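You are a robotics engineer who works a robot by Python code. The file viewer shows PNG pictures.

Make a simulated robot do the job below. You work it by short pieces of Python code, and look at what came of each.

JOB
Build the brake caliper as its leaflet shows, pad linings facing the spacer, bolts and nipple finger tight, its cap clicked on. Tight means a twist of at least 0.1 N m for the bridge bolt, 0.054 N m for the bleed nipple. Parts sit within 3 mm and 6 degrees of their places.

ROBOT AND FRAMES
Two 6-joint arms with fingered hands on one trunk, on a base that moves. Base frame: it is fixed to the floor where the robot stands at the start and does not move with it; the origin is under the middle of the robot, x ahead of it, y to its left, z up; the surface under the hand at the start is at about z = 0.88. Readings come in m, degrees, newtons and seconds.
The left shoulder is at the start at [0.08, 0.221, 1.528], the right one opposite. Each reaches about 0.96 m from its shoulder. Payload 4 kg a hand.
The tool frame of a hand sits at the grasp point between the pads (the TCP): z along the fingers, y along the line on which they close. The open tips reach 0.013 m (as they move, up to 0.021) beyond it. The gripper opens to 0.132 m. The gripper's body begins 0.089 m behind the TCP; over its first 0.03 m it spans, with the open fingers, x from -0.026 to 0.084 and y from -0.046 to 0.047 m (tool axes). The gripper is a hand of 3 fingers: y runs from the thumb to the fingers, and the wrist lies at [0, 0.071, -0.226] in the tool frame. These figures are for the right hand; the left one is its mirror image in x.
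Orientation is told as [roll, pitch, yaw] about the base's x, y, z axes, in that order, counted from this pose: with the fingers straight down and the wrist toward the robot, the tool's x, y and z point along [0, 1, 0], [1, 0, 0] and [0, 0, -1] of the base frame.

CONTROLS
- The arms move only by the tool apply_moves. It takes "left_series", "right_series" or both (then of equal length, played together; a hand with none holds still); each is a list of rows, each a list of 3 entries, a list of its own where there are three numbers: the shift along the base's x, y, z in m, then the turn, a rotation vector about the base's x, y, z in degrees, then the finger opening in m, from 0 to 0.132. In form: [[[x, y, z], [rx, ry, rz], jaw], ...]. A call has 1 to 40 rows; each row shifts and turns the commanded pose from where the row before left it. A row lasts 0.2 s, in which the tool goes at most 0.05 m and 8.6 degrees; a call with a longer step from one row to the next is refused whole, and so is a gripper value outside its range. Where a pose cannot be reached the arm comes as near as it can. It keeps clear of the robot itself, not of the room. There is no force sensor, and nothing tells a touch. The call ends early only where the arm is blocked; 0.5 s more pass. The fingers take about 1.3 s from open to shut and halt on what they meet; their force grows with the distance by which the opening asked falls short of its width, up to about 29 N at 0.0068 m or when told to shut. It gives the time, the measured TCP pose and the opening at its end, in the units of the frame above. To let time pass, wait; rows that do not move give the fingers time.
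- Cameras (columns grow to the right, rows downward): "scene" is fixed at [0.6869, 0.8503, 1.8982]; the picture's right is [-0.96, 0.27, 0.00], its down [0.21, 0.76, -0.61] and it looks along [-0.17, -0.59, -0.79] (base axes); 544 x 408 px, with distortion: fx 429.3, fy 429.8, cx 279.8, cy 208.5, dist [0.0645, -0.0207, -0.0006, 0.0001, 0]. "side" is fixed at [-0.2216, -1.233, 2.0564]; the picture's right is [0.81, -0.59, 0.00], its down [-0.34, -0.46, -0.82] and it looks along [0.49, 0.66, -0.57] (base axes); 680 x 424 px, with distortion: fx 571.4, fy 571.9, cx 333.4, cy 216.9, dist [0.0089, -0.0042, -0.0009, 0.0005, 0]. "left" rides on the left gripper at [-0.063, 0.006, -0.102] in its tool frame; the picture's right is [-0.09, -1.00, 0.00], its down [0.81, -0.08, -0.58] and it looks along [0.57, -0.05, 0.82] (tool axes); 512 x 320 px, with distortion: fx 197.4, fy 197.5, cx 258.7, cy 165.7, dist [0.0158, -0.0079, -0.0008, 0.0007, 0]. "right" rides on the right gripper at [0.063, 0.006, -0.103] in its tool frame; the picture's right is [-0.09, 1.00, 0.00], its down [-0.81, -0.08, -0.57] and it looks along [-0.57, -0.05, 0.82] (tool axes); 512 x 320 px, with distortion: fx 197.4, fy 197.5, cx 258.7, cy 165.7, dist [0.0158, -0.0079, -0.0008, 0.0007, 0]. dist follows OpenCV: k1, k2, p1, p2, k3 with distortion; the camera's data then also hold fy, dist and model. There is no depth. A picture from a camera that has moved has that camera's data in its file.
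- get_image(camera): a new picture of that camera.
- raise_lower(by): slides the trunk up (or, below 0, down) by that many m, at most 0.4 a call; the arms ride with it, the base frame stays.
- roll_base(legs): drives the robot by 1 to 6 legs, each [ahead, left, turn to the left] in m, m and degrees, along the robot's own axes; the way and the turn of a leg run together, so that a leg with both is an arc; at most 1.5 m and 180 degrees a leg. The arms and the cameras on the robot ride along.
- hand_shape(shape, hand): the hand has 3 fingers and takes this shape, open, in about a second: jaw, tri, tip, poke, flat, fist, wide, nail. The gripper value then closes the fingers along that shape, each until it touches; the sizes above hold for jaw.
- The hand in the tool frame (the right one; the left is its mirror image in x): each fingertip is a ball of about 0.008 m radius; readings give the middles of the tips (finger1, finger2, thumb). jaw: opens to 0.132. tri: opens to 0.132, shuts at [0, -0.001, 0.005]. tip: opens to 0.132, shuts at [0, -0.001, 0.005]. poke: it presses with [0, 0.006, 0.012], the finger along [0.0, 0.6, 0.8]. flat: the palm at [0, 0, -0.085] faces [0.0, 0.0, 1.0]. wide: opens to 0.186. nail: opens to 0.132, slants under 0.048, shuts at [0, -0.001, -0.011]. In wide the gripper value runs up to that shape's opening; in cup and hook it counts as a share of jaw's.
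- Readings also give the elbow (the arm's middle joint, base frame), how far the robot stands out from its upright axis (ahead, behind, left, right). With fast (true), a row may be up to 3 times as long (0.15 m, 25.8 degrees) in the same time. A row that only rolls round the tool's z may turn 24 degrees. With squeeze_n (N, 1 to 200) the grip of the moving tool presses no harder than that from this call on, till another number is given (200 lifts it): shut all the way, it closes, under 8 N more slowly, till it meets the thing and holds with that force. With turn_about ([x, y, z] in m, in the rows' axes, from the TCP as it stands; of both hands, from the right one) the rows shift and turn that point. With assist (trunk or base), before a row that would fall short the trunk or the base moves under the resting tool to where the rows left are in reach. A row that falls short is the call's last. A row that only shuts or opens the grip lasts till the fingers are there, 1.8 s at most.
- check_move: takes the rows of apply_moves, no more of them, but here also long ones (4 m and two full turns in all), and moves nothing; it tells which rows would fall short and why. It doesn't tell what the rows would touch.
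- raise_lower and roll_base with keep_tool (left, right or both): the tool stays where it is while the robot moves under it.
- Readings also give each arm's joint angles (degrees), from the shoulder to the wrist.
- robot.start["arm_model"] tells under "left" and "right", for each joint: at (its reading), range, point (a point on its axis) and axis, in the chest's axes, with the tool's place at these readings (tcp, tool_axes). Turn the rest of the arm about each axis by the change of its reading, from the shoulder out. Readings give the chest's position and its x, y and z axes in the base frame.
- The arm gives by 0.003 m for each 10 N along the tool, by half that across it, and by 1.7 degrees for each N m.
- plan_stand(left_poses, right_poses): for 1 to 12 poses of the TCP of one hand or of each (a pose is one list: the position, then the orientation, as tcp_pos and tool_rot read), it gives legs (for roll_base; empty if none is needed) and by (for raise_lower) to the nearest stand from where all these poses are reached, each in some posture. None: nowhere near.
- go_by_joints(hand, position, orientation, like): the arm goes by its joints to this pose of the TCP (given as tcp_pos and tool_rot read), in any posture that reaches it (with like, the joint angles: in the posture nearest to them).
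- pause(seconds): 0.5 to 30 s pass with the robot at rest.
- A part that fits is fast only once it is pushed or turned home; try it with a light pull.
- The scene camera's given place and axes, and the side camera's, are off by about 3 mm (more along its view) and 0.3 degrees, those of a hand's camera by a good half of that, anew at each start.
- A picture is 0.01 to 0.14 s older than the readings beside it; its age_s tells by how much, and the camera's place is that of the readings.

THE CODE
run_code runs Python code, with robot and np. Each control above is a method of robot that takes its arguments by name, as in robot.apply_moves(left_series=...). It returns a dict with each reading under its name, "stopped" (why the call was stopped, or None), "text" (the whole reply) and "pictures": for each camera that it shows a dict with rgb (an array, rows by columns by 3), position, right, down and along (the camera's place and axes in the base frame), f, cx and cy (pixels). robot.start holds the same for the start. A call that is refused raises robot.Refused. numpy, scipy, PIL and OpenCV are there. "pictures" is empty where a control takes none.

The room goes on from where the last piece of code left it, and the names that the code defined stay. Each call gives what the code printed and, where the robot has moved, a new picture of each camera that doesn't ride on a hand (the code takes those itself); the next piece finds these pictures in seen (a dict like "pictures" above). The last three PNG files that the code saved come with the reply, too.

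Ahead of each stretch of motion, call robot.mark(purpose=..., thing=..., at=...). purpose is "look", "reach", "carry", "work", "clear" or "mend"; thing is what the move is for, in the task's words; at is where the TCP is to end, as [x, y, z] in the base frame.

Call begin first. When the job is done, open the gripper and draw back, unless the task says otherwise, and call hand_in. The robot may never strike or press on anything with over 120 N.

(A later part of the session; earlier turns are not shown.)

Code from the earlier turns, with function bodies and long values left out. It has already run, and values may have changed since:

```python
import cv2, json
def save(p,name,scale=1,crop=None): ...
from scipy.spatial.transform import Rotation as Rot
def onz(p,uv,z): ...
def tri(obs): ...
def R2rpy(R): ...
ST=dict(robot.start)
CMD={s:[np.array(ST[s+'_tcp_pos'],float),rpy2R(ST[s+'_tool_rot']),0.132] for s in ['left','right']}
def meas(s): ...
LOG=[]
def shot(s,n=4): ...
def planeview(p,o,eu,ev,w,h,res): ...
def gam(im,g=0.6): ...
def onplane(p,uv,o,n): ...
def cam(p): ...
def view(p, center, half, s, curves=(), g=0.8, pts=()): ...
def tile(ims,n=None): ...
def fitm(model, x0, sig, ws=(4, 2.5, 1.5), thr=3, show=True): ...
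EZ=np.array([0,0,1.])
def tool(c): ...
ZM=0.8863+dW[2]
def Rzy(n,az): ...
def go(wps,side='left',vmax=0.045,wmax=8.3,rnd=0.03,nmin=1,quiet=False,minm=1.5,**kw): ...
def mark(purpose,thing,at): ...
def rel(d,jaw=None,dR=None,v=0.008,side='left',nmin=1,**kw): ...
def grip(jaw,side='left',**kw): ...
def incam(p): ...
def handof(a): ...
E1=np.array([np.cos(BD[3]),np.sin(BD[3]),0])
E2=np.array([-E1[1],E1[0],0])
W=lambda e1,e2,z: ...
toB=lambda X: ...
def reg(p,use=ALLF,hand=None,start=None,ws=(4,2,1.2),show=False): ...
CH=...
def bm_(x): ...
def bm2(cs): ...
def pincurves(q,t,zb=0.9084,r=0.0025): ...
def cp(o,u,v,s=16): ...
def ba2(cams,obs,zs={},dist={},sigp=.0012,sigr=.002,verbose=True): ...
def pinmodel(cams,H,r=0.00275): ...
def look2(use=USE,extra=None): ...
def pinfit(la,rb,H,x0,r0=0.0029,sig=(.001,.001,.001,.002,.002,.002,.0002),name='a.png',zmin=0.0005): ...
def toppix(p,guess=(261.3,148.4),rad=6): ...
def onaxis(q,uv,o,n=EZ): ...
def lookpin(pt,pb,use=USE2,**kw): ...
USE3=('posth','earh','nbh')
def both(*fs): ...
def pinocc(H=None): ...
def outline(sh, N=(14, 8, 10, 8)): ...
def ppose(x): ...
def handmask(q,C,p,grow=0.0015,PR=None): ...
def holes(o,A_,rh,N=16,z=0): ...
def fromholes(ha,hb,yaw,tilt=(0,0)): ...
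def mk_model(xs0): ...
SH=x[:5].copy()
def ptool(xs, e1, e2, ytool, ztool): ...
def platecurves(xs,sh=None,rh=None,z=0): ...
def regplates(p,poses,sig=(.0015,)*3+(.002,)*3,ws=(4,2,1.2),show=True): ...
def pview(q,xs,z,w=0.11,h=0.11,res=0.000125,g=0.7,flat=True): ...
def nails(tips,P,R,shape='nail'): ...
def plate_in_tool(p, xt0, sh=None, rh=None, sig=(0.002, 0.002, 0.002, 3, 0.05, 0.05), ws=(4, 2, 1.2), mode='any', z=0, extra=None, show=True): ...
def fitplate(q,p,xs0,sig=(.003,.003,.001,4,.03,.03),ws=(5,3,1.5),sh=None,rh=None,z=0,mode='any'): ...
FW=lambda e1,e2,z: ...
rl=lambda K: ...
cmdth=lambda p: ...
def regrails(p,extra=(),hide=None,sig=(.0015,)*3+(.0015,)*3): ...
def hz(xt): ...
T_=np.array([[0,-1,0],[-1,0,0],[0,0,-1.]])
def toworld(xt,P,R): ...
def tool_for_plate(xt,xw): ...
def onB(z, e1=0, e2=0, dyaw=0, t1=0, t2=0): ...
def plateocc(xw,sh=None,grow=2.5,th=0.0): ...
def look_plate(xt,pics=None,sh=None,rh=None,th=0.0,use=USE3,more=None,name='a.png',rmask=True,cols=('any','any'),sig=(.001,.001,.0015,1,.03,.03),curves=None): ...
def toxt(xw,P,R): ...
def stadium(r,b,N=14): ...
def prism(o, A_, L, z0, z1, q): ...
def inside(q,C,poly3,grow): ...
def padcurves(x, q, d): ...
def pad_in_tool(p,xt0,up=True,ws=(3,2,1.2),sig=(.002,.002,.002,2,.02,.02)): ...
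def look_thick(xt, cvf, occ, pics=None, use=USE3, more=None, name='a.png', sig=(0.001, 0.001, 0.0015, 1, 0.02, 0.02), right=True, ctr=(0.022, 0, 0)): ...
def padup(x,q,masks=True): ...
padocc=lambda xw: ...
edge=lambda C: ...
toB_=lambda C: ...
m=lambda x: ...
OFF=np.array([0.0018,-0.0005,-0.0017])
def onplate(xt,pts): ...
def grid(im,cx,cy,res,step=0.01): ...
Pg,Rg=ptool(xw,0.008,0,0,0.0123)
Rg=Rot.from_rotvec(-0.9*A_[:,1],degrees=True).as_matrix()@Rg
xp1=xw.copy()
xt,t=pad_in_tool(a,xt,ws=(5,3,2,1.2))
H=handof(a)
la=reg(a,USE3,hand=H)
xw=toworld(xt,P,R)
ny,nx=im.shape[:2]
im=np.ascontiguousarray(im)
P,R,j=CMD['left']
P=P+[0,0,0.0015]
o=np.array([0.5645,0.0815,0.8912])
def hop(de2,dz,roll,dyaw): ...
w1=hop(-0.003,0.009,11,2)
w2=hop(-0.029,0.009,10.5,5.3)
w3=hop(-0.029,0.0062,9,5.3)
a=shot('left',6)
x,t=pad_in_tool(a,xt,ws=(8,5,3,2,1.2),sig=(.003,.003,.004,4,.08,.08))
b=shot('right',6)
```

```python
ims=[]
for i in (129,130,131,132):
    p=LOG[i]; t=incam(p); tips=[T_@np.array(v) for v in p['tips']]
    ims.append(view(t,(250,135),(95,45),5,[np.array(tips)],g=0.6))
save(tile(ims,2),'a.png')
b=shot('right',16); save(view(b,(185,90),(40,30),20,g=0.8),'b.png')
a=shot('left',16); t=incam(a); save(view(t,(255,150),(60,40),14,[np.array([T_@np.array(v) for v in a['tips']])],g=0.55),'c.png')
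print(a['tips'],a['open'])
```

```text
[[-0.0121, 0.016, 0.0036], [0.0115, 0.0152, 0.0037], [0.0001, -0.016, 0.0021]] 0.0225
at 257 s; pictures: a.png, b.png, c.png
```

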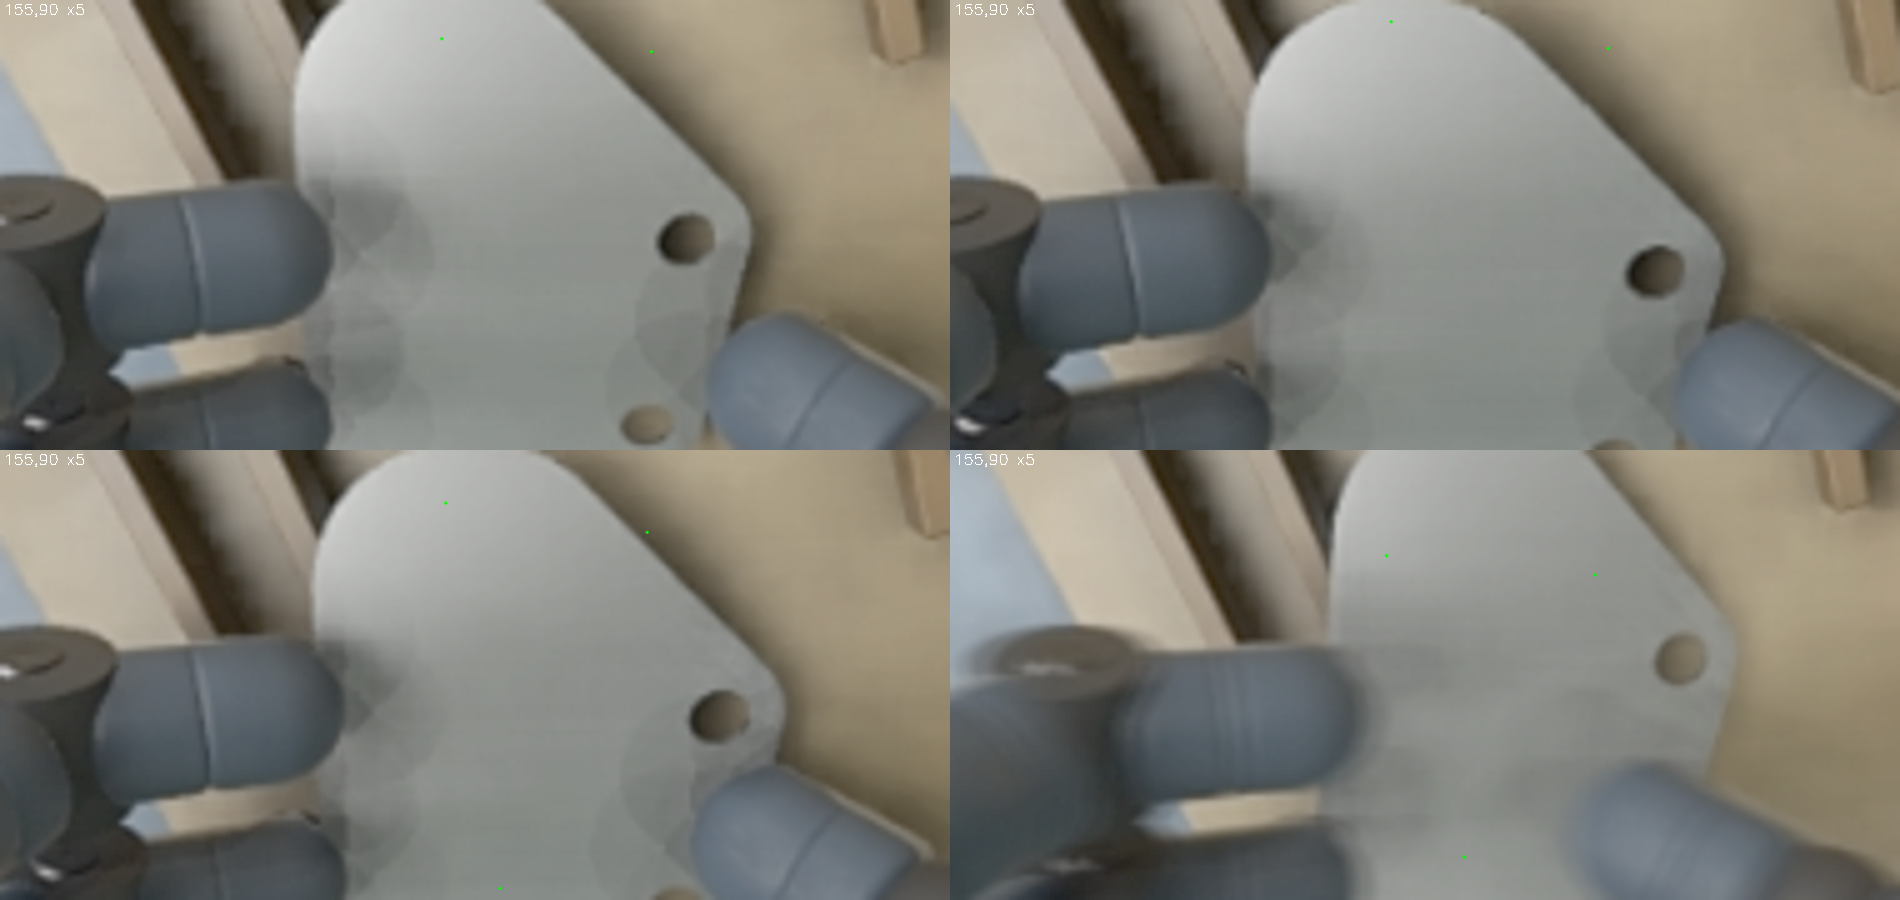

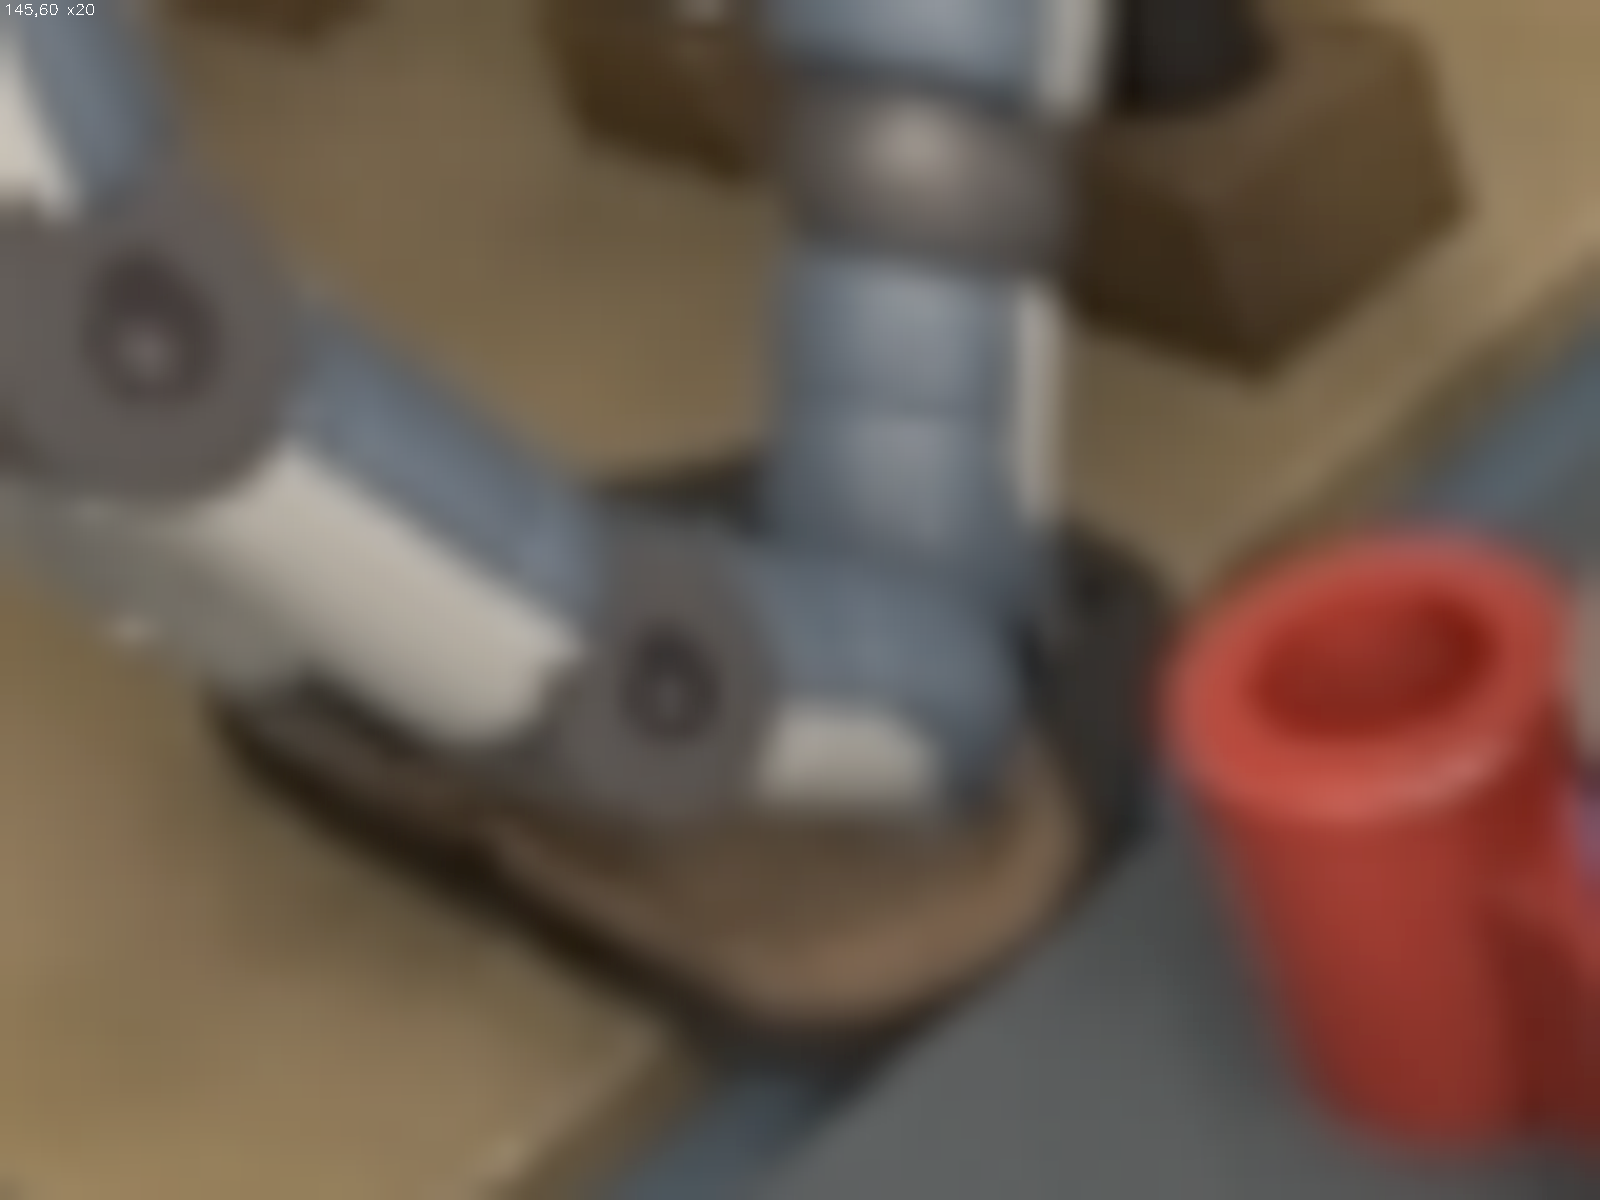

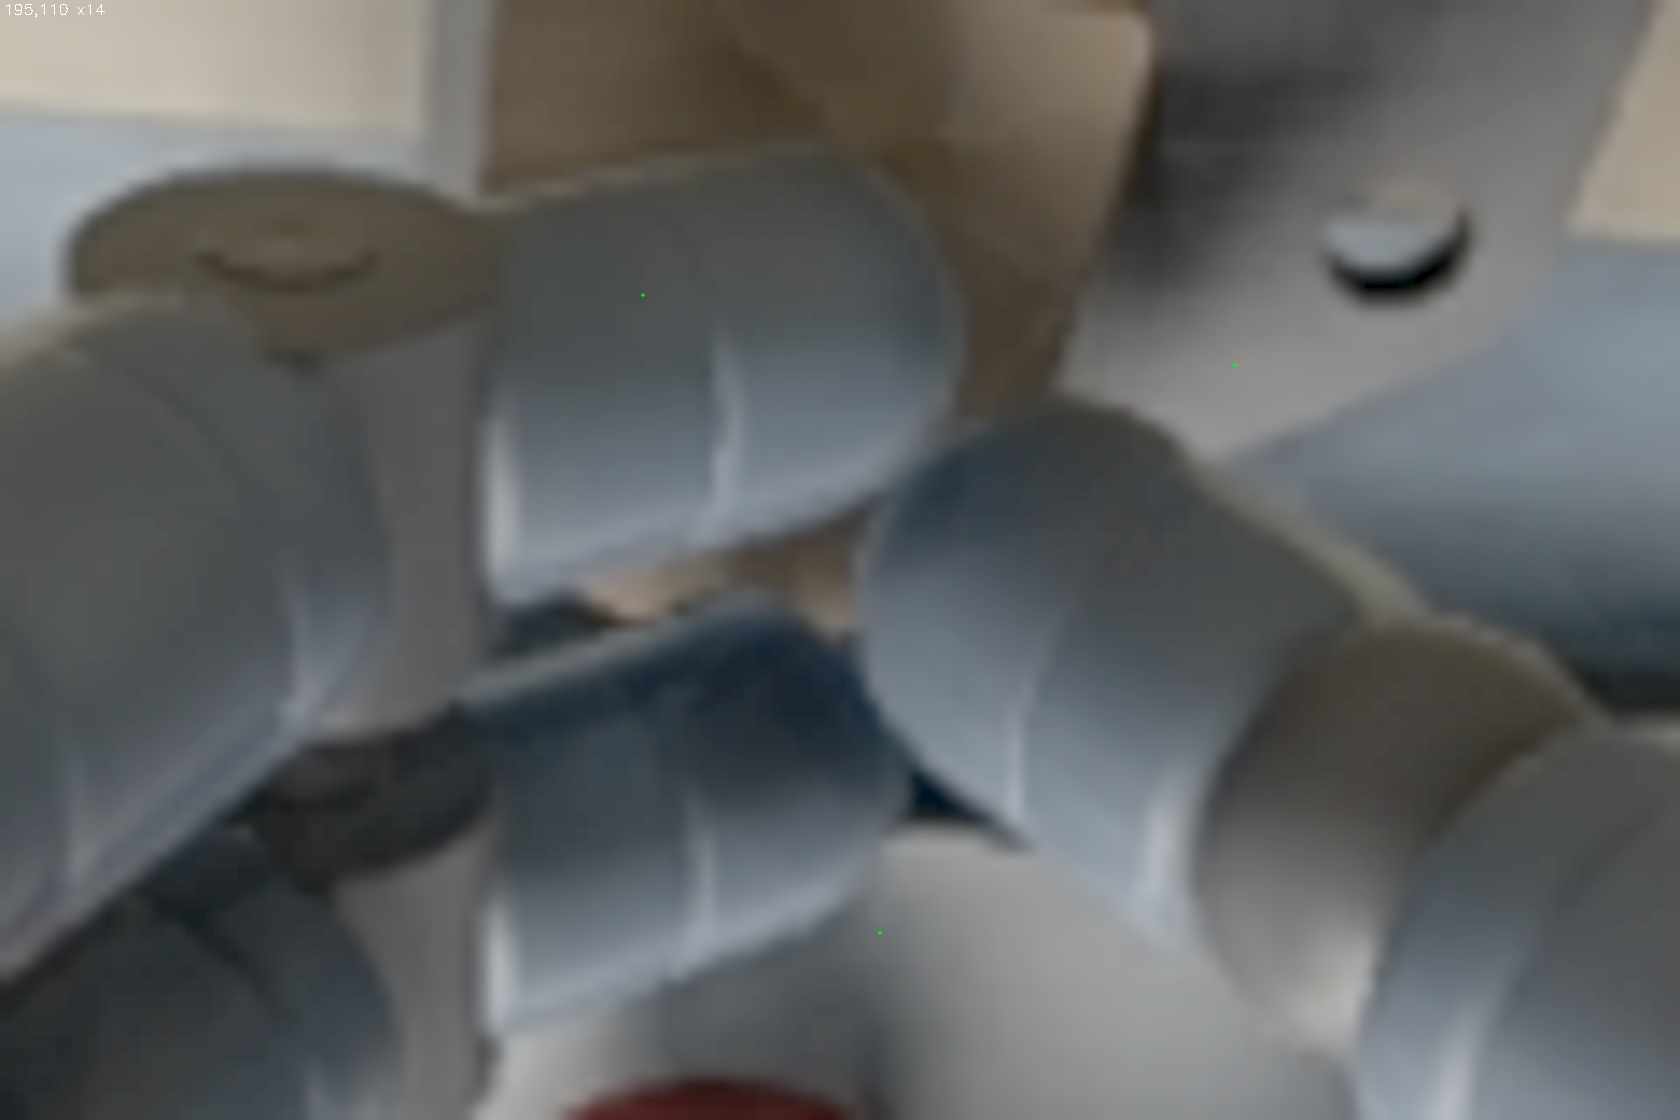

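```python
r=robot.apply_moves  # not called
a=shot('left',12); b=shot('right',12); print(a['tips'],a['open'],ST['time'])
H=handof(a); la=reg(a,USE3,hand=H); rb=reg(b,USE3,hand=H); P,R=tool(la)
m,c0,c1_=CH['jaw']; op=0.003; ch=c0+(c1_-c0)*op/m
pts=[np.array([P+R@[x,*ch[k][j]] for j in range(3)]) for x,k in ((-0.021,0),(0.021,0),(-0.009,1),(0.009,1))]
tp=np.array([P+R@[x,*ch[k][0]] for x,k in ((-0.012,0),(0.012,0),(0,1))])
save(tile([view(rb,(175,80),(55,45),9,pts+[tp]),view(la,(250,170),(110,90),4,pts+[tp],g=0.6)]),'a.png')
```

```text
[[-0.0121, 0.016, 0.0036], [0.0115, 0.0152, 0.0037], [0.0001, -0.016, 0.0021]] 0.0225 254.2
at 257 s; pictures: a.png
```

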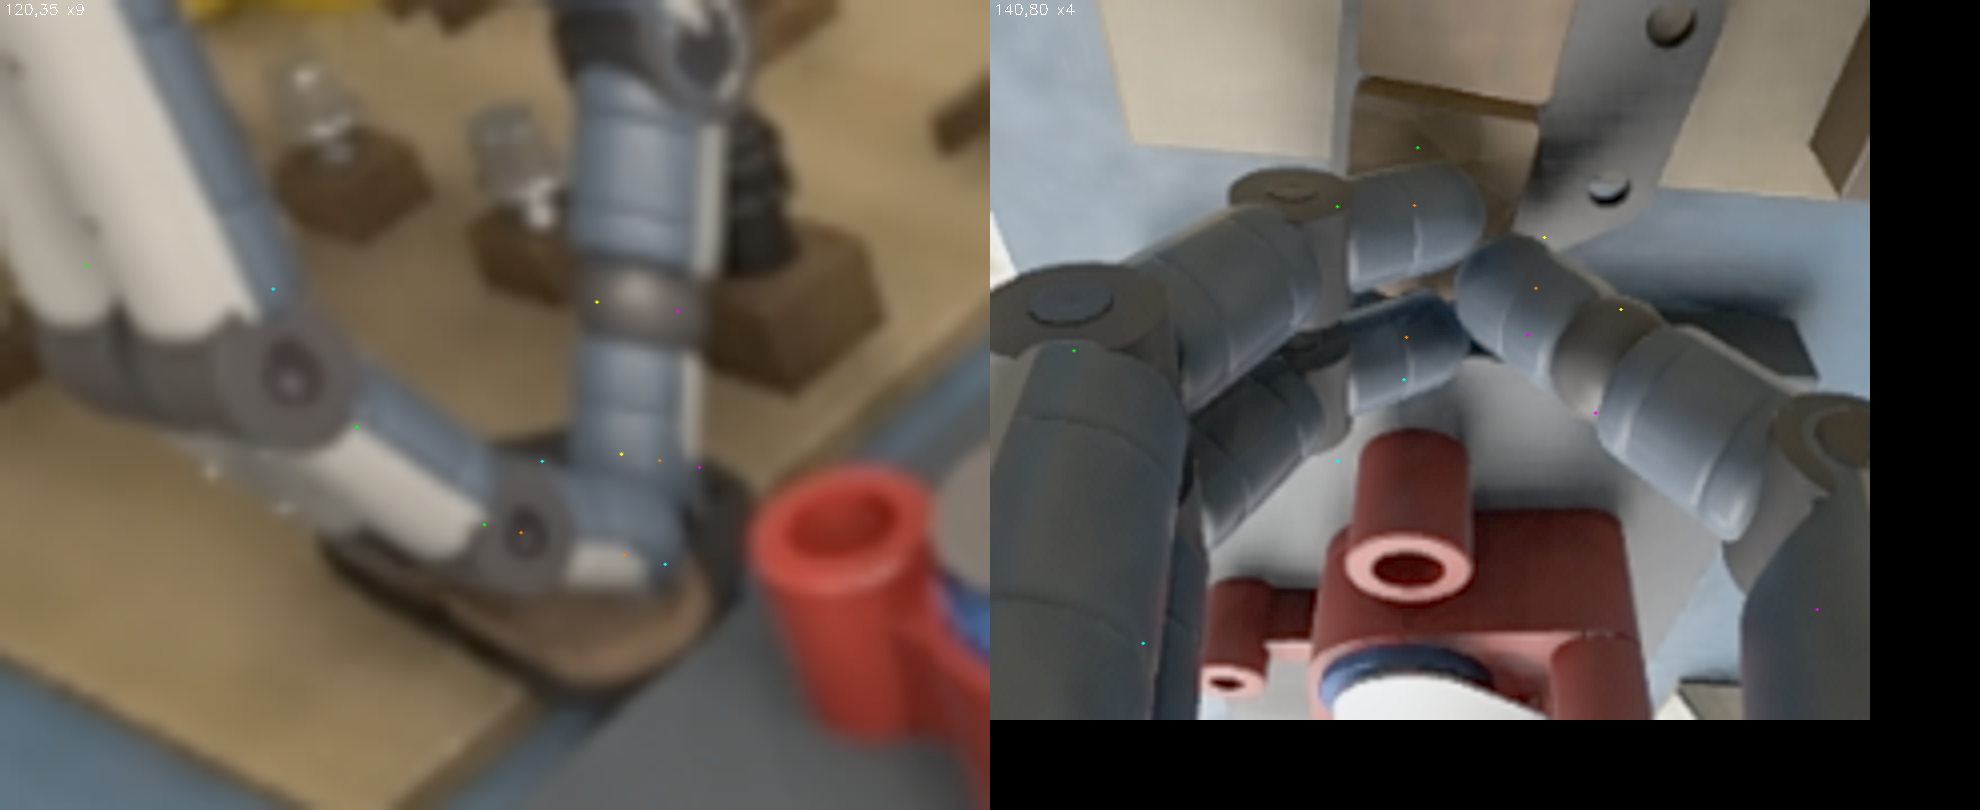

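```python
t=incam(a)
def ontool(q,uv,x,PR=None):
    P_,R_=PR if PR else (np.zeros(3),np.eye(3))
    X=onplane(q,np.array([uv],float),P_+R_@[x,0,0],R_[:,0])[0]; return (R_.T@(X-P_)*1e3).round(1)
for x in (0.020,0.022,0.024):
    print(x,'DIP',ontool(t,(215.5-.4,127.5-.4),-x),ontool(rb,(178.1-.45,94.4-.45),x,(P,R)),'PIP',ontool(t,(160.5-.4,155-.4),-x-.002),ontool(rb,(152.3-.45,76.8-.45),x+.002,(P,R)))
# the same joint in earlier pictures, for several openings and shapes
ims=[]
for i in (128,129,131,134,137,140,157,158,167,171):
    p=LOG[i]
    if p['side']!='left': continue
    t=incam(p); im=gam(planeview(t,np.array([-0.021,0.0,-0.02]),np.array([0,-1.,0]),np.array([0,0,-1.]),0.19,0.07,0.0002),0.55); im=np.ascontiguousarray(im); ny,nx=im.shape[:2]
    for y in range(-9,10):
        for z in range(-5,2): cv2.drawMarker(im,(int(nx/2-y*50),int(ny/2+(z+2)*50)),(255,0,0) if y==0 or z==0 else (0,255,255),cv2.MARKER_CROSS,5,1)
    v=p['tips'][0]; cv2.circle(im,(int(nx/2-v[1]/0.0002),int(ny/2+(v[2]+.02)/0.0002)),3,(0,255,0),-1)
    cv2.putText(im,'%d %s %.4f'%(i,p['shape'],p['open']),(3,14),0,.5,(255,255,255),1); ims.append(im)
save(tile(ims,2),'a.png')
```

```text
0.02 DIP [-20.   24.5 -10.5] [ 20.   25.5 -10. ] PIP [-22.   38.8 -42. ] [ 22.   40.9 -40.6]
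0.022 DIP [-22.   23.7 -14.8] [ 22.   26.5 -10.9] PIP [-24.   37.2 -45. ] [ 24.   41.8 -41.3]
0.024 DIP [-24.   22.9 -19. ] [ 24.   27.5 -11.9] PIP [-26.   35.7 -47.9] [ 26.   42.6 -42. ]
at 257 s; pictures: a.png
```

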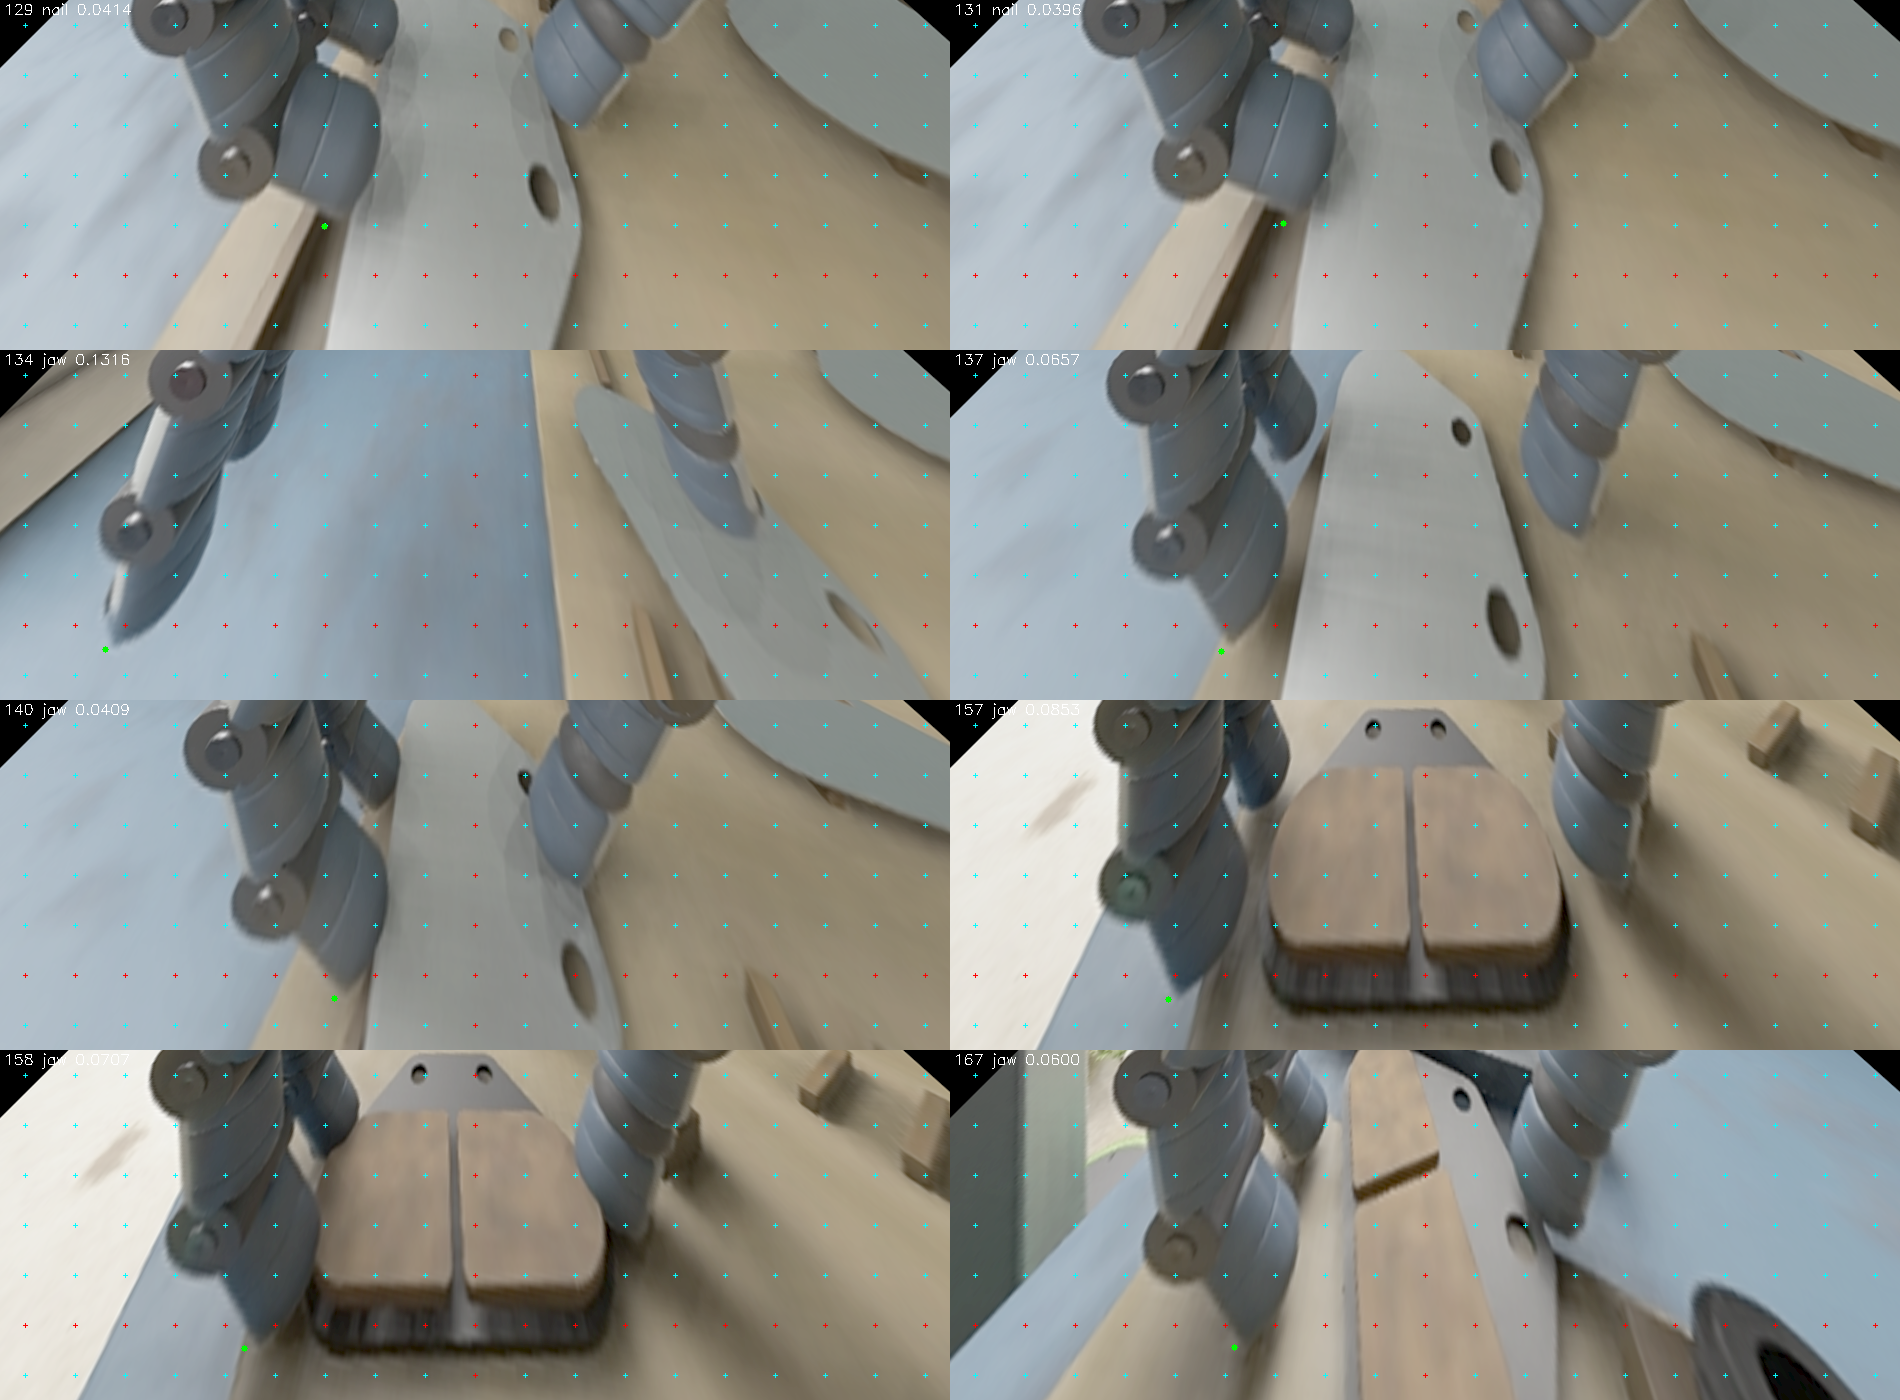

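```python
mk=lambda q,C: handmask(q,C,dict(shape='jaw',open=0.003),grow=0.006,PR=(P,R))
x0=np.array([0.5645,0.0815,0.8912,3.0,0,0])
m=lambda x:[(q,C,'any',True,k&mk(q,C)) for q in (la,) for C,k in zip(*padup(x,q))]
xp1,E=fitm(m,x0,(.003,.003,.0005,3,.003,.003),ws=(6,4,2,1.2)); print(xp1,toB(xp1[:3]))
def bgrid(q,e1,e2,z,w,h,res=0.0002):
    c=W(e1,e2,0)*[1,1,0]+[0,0,z]; im=np.ascontiguousarray(gam(planeview(q,c,-E2,E1,w,h,res),0.7)); ny,nx=im.shape[:2]
    for i in range(-20,21):
        for k in range(-10,30):
            u=(int(round(nx/2-(k*.01-e2)/res)),int(round(ny/2-(i*.01-e1)/res))); big=i%5==0 and k%5==0
            cv2.drawMarker(im,u,(255,0,0) if big else (0,255,255),cv2.MARKER_CROSS,9 if big else 4,1)
            if big: cv2.putText(im,'%d,%d'%(i*10,k*10),(u[0]+3,u[1]-3),0,.45,(255,255,0),1)
    return im
p=LOG[170]; l2=reg(p,USE3,hand=handof(p))
save(tile([bgrid(q,-0.04,0.15,z,0.12,0.14) for z in (ZM,ZM-0.004) for q in (la,l2,rb)],3),'a.png')
L=outline(SH); x_,y_=L[:,0],L[:,1]; cr=x_*np.roll(y_,-1)-np.roll(x_,-1)*y_; Ar=cr.sum()/2; cx=((x_+np.roll(x_,-1))*cr).sum()/6/Ar; Al=0.028*0.0526+np.pi*0.014**2
print('area',Ar,'centroid',cx,'com same density',cx*abs(Ar)*3.6/(abs(Ar)*3.6+Al*4.9),'steel backing',cx*abs(Ar)*3.6*7.8/(abs(Ar)*3.6*7.8+Al*4.9*2))
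```

```text
n 92 median px 0.16 sd [0.0001 0.0001 0.0004 0.2737 0.0066 0.0143]
[ 0.5663  0.0788  0.891   3.3642 -0.001  -0.0073] [-0.0005  0.144  -0.0386]
area -0.0036539643349692134 centroid 0.006977954142697563 com same density 0.003924628383787524 steel backing 0.005817459003888082
at 257 s; pictures: a.png
```

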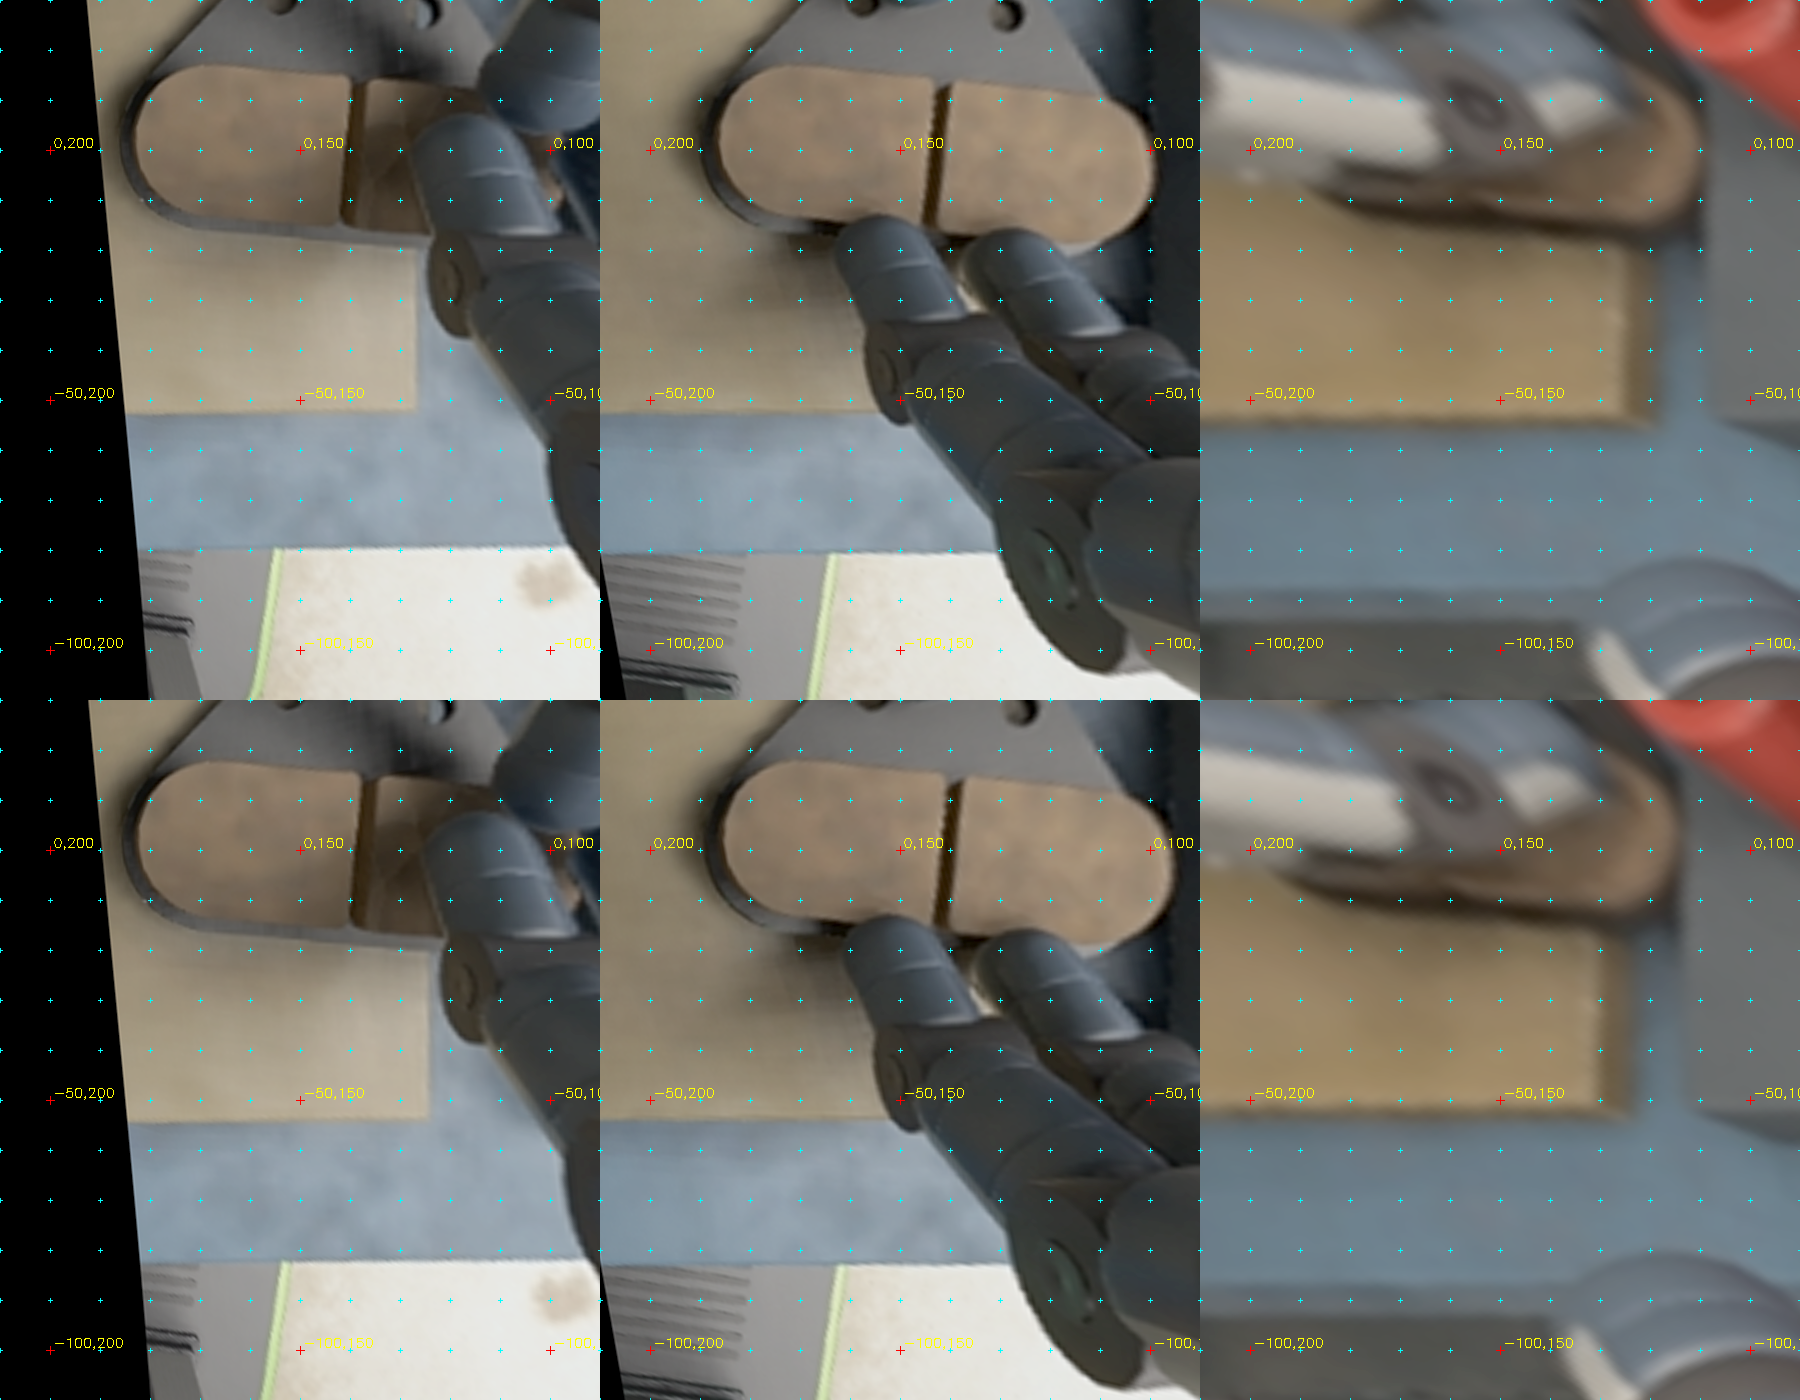

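```python
def etool(xs,e1,e2,ztool):
    # tool pose with the fingers at the plate's -e2 end; plate point (e1,e2,top) at tool (0,0,ztool)
    o,A_=ppose(xs); R=np.c_[A_[:,0],-A_[:,1],-A_[:,2]]; return o+A_@[e1,e2,0]-R@[0,0,ztool],R
xp1=np.array([0.5663,0.0788,0.8912,3.4,0,0])
Pg,Rg=etool(xp1,0,0.007,0.0108); print(Pg,R2rpy(Rg),toB(Pg+Rg@[0.012,0.0477,0.005]))
P,R,j=CMD['left']
mark('mend','first brake pad',Pg+[0,0,0.014])
Rm=Rzy(-130,0) if False else Rot.from_euler('z',-43,degrees=True).as_matrix()@Rg
go([(np.array([0.568,0.076,0.925]),Rm,0.035),(Pg+OFF+[0,0,0.015],Rg,0.079)],rnd=0.01)
a=shot('left',6); P,R=tool(cam(a)); xt,t=pad_in_tool(a,toxt(xp1,P,R),ws=(5,3,2,1.2)); print(xt,onplate(xt,a['tips']),a['tips'])
la=reg(a,USE3,hand=handof(a)); P,R=tool(la); print(P,toB(P),[toB(P+R@v) for v in a['tips']],toworld(xt,P,R))
save(a,'a.png',3)
```

```text
[0.5659 0.0858 0.902 ] [  0.    0.  -86.6] [ 0.0078  0.1024 -0.0326]
left pos [0.5678 0.0845 0.9165] rot [0.1, 0.1, -86.4] err mm [ 0.1 -0.8  1.2] deg [ 0.1 -0.1  0.2] open 0.0781 q [-25.7, 16.8, 0.0, 64.1, -35.0, -100.7, -61.2] t 260.6
n 121 median px 0.12 sd [0.0003 0.0003 0.0006 0.5927 0.0189 0.0103]
[ -0.0059  -0.0004  -0.0261 -90.4295   0.0092   0.0059] [array([-12.5, -41.9,  21. ]), array([ 12.1, -41. ,  20.7]), array([-0.5, 54. , 22.7])] [[-0.0126, 0.0475, 0.0048], [0.012, 0.0468, 0.005], [0.0002, -0.0483, 0.0039]]
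[0.5668 0.0844 0.916 ] [ 0.0007  0.1495 -0.0136] [array([-0.016 ,  0.1033, -0.0187]), array([ 0.0086,  0.1018, -0.0188]), array([ 0.0051,  0.1976, -0.0173])] [ 0.5675  0.0786  0.8898  2.9419 -0.0069  0.0045]
at 261 s; pictures: scene, side, a.png
```

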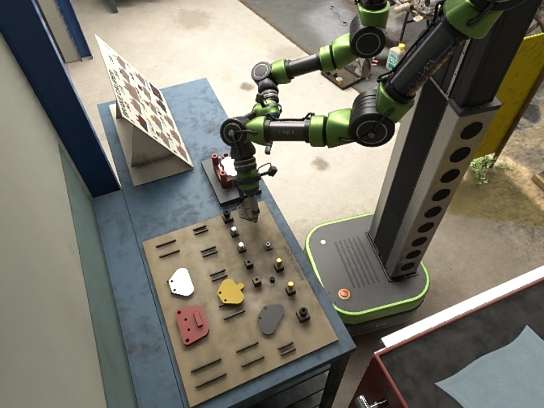

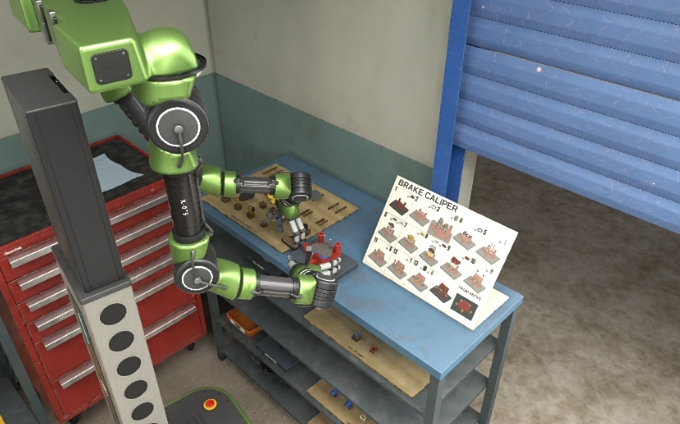

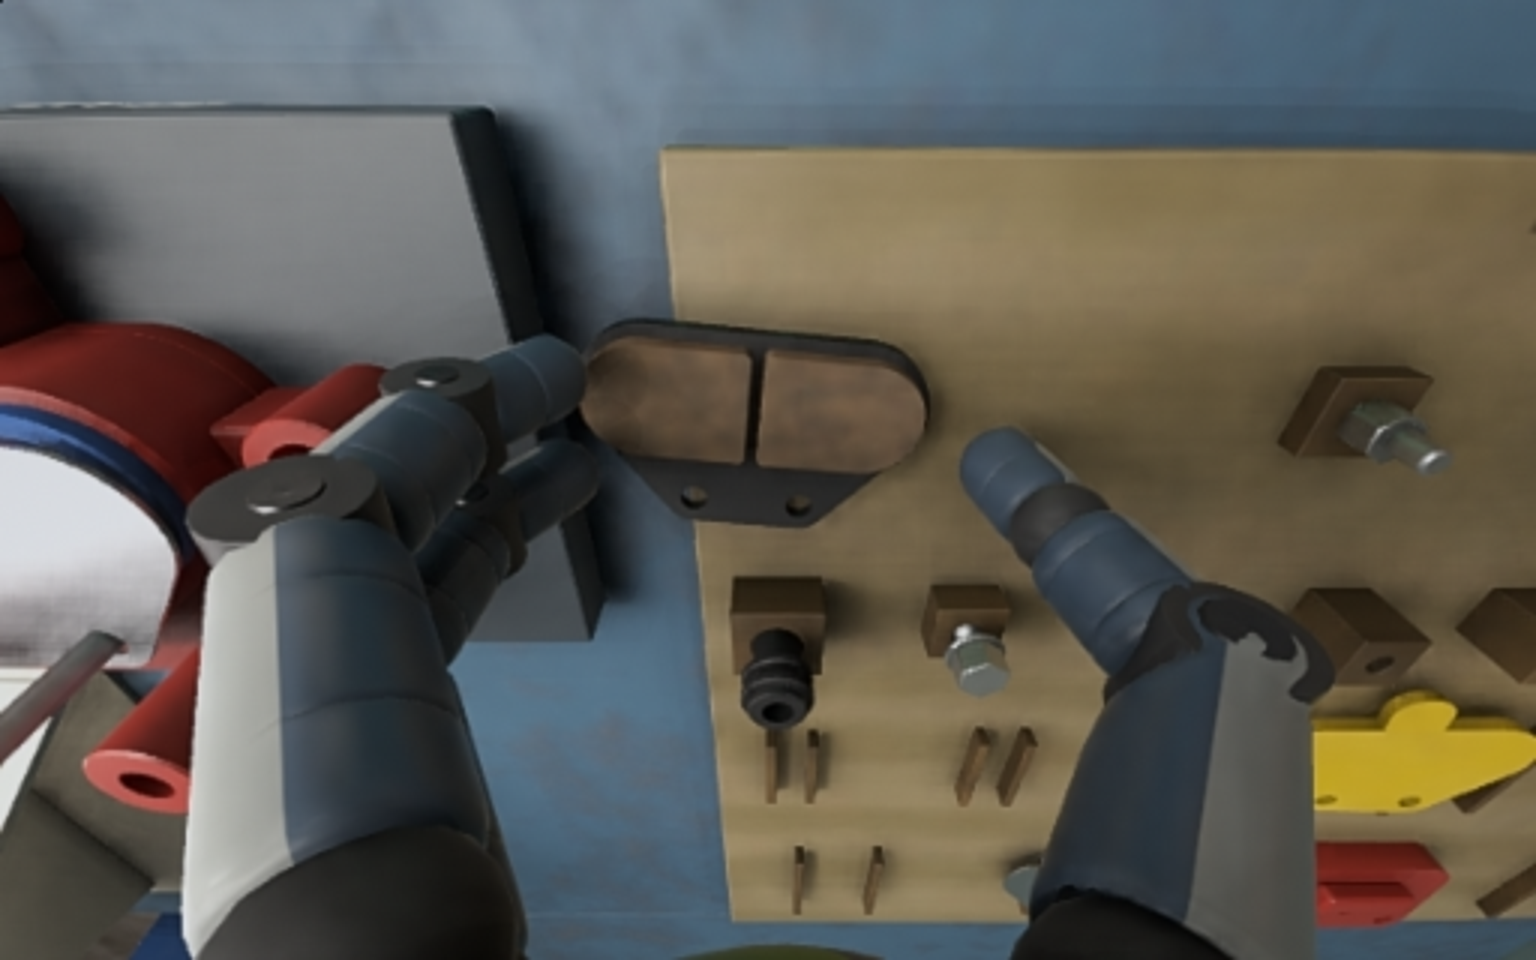

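```python
for nm,uv,z in (('top front corner',(452,113),0.898),('top back corner',(591,638),0.898),('bottom front',(494,108),0.8834),('bottom back',(608,600),0.8834),('mat corner',(663,150),ZM),('mat edge',(712,750),ZM)):
    X=onz(la,np.array([[uv[0]/3-.33,uv[1]/3-.33]]),z)[0]; print(nm,toB(X)*1e3)
rb=reg(shot('right',8),USE3,hand=handof(a))
print(tri([(la,(452/3-.33,113/3-.33)),(rb,(511/3-.33,401/3-.33))]))
X=tri([(la,(663/3-.33,150/3-.33)),(rb,(483/3-.33,378/3-.33))]); print(X,toB(X[0]))
save(tile([bgrid(la,-0.02,0.11,z,0.12,0.14) for z in (0.898,ZM)]),'a.png')
```

```text
top front corner [-57.7584  93.1673 -31.6034]
top back corner [ 74.0639  93.5737 -31.6034]
bottom front [-57.9523  94.7848 -46.2034]
bottom back [ 72.7963  95.5243 -46.2034]
mat corner [-51.6583 126.8571 -42.2434]
mat edge [150.1052 124.5631 -42.2434]
(array([0.5169, 0.0197, 0.8969]), [array([ 0. , -0.9]), array([ 0.3, -0.2])])
(array([0.5191, 0.0542, 0.8869]), [array([-0.2,  1.4]), array([-0.5,  0.3])]) [-0.0509  0.1266 -0.0427]
at 261 s; pictures: a.png
```

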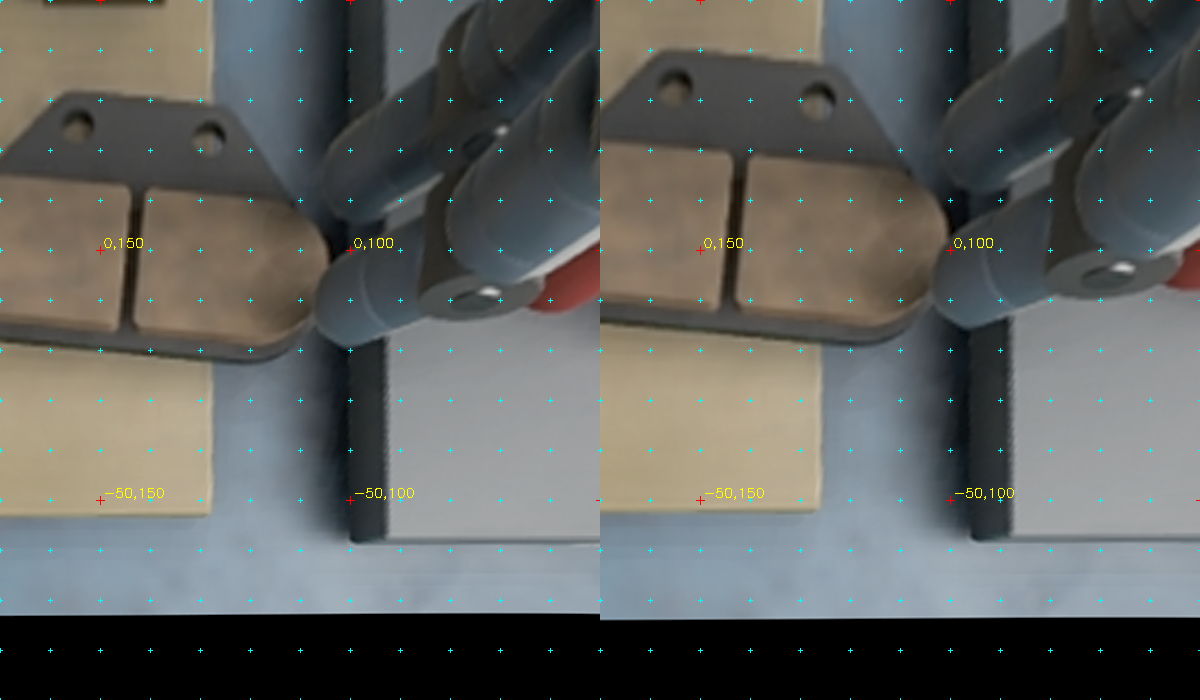

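```python
P,R,j=CMD['left']; u=ppose(xp1)[1][:,1]; v=ppose(xp1)[1][:,0]
P1=P+[0,0,-0.0112]; P2=P+[0,0,-0.0142]+u*0.004; P3=P+[0,0,-0.0142]+u*0.007
mark('mend','first brake pad',P3)
go([(P1,R,j,0.006),(P2,R,j,0.003),(P3,R,j,0.003)],rnd=0.002)
a=shot('left',6); xt,t=pad_in_tool(a,xt+[0.003,0,0.0142,0,0,0],ws=(8,5,3,2,1.2),sig=(.003,.003,.002,3,.05,.05)); print(xt,onplate(xt,a['tips']),a['tips'])
la=reg(a,USE3,hand=handof(a)); P,R=tool(la); print(P,toB(P),[toB(P+R@v) for v in a['tips']],toworld(xt,P,R))
save(view(t,T_@xt[:3],(120,60),8,[t['feat']]),'a.png')
```

```text
left pos [0.5669 0.0904 0.9037] rot [0.2, -0.2, -86.6] err mm [-0.4 -1.9  2.6] deg [-0.2 -0.2  0. ] open 0.0783 q [-24.9, 16.8, 0.0, 61.8, -34.8, -98.2, -60.5] t 262.5
n 108 median px 0.07 sd [0.0003 0.0003 0.0006 0.5652 0.0138 0.0095]
[ -0.0077  -0.0015  -0.0084 -91.7034  -0.2     -0.0157] [array([-12.8, -39.2,  10.7]), array([ 11.1, -39. ,  11.5]), array([-3. , 55.7, -6.6])] [[-0.0125, 0.0479, 0.0053], [0.0114, 0.0485, 0.0049], [0.0002, -0.0483, 0.0039]]
[0.566  0.0907 0.9033] [ 0.0008  0.1558 -0.0263] [array([-0.0158,  0.1092, -0.0316]), array([ 0.008 ,  0.1065, -0.0312]), array([ 0.0052,  0.2039, -0.0303])] [ 0.5679  0.0831  0.8949  1.6717  0.0257 -0.1979]
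at 263 s; pictures: scene, side, a.png
```

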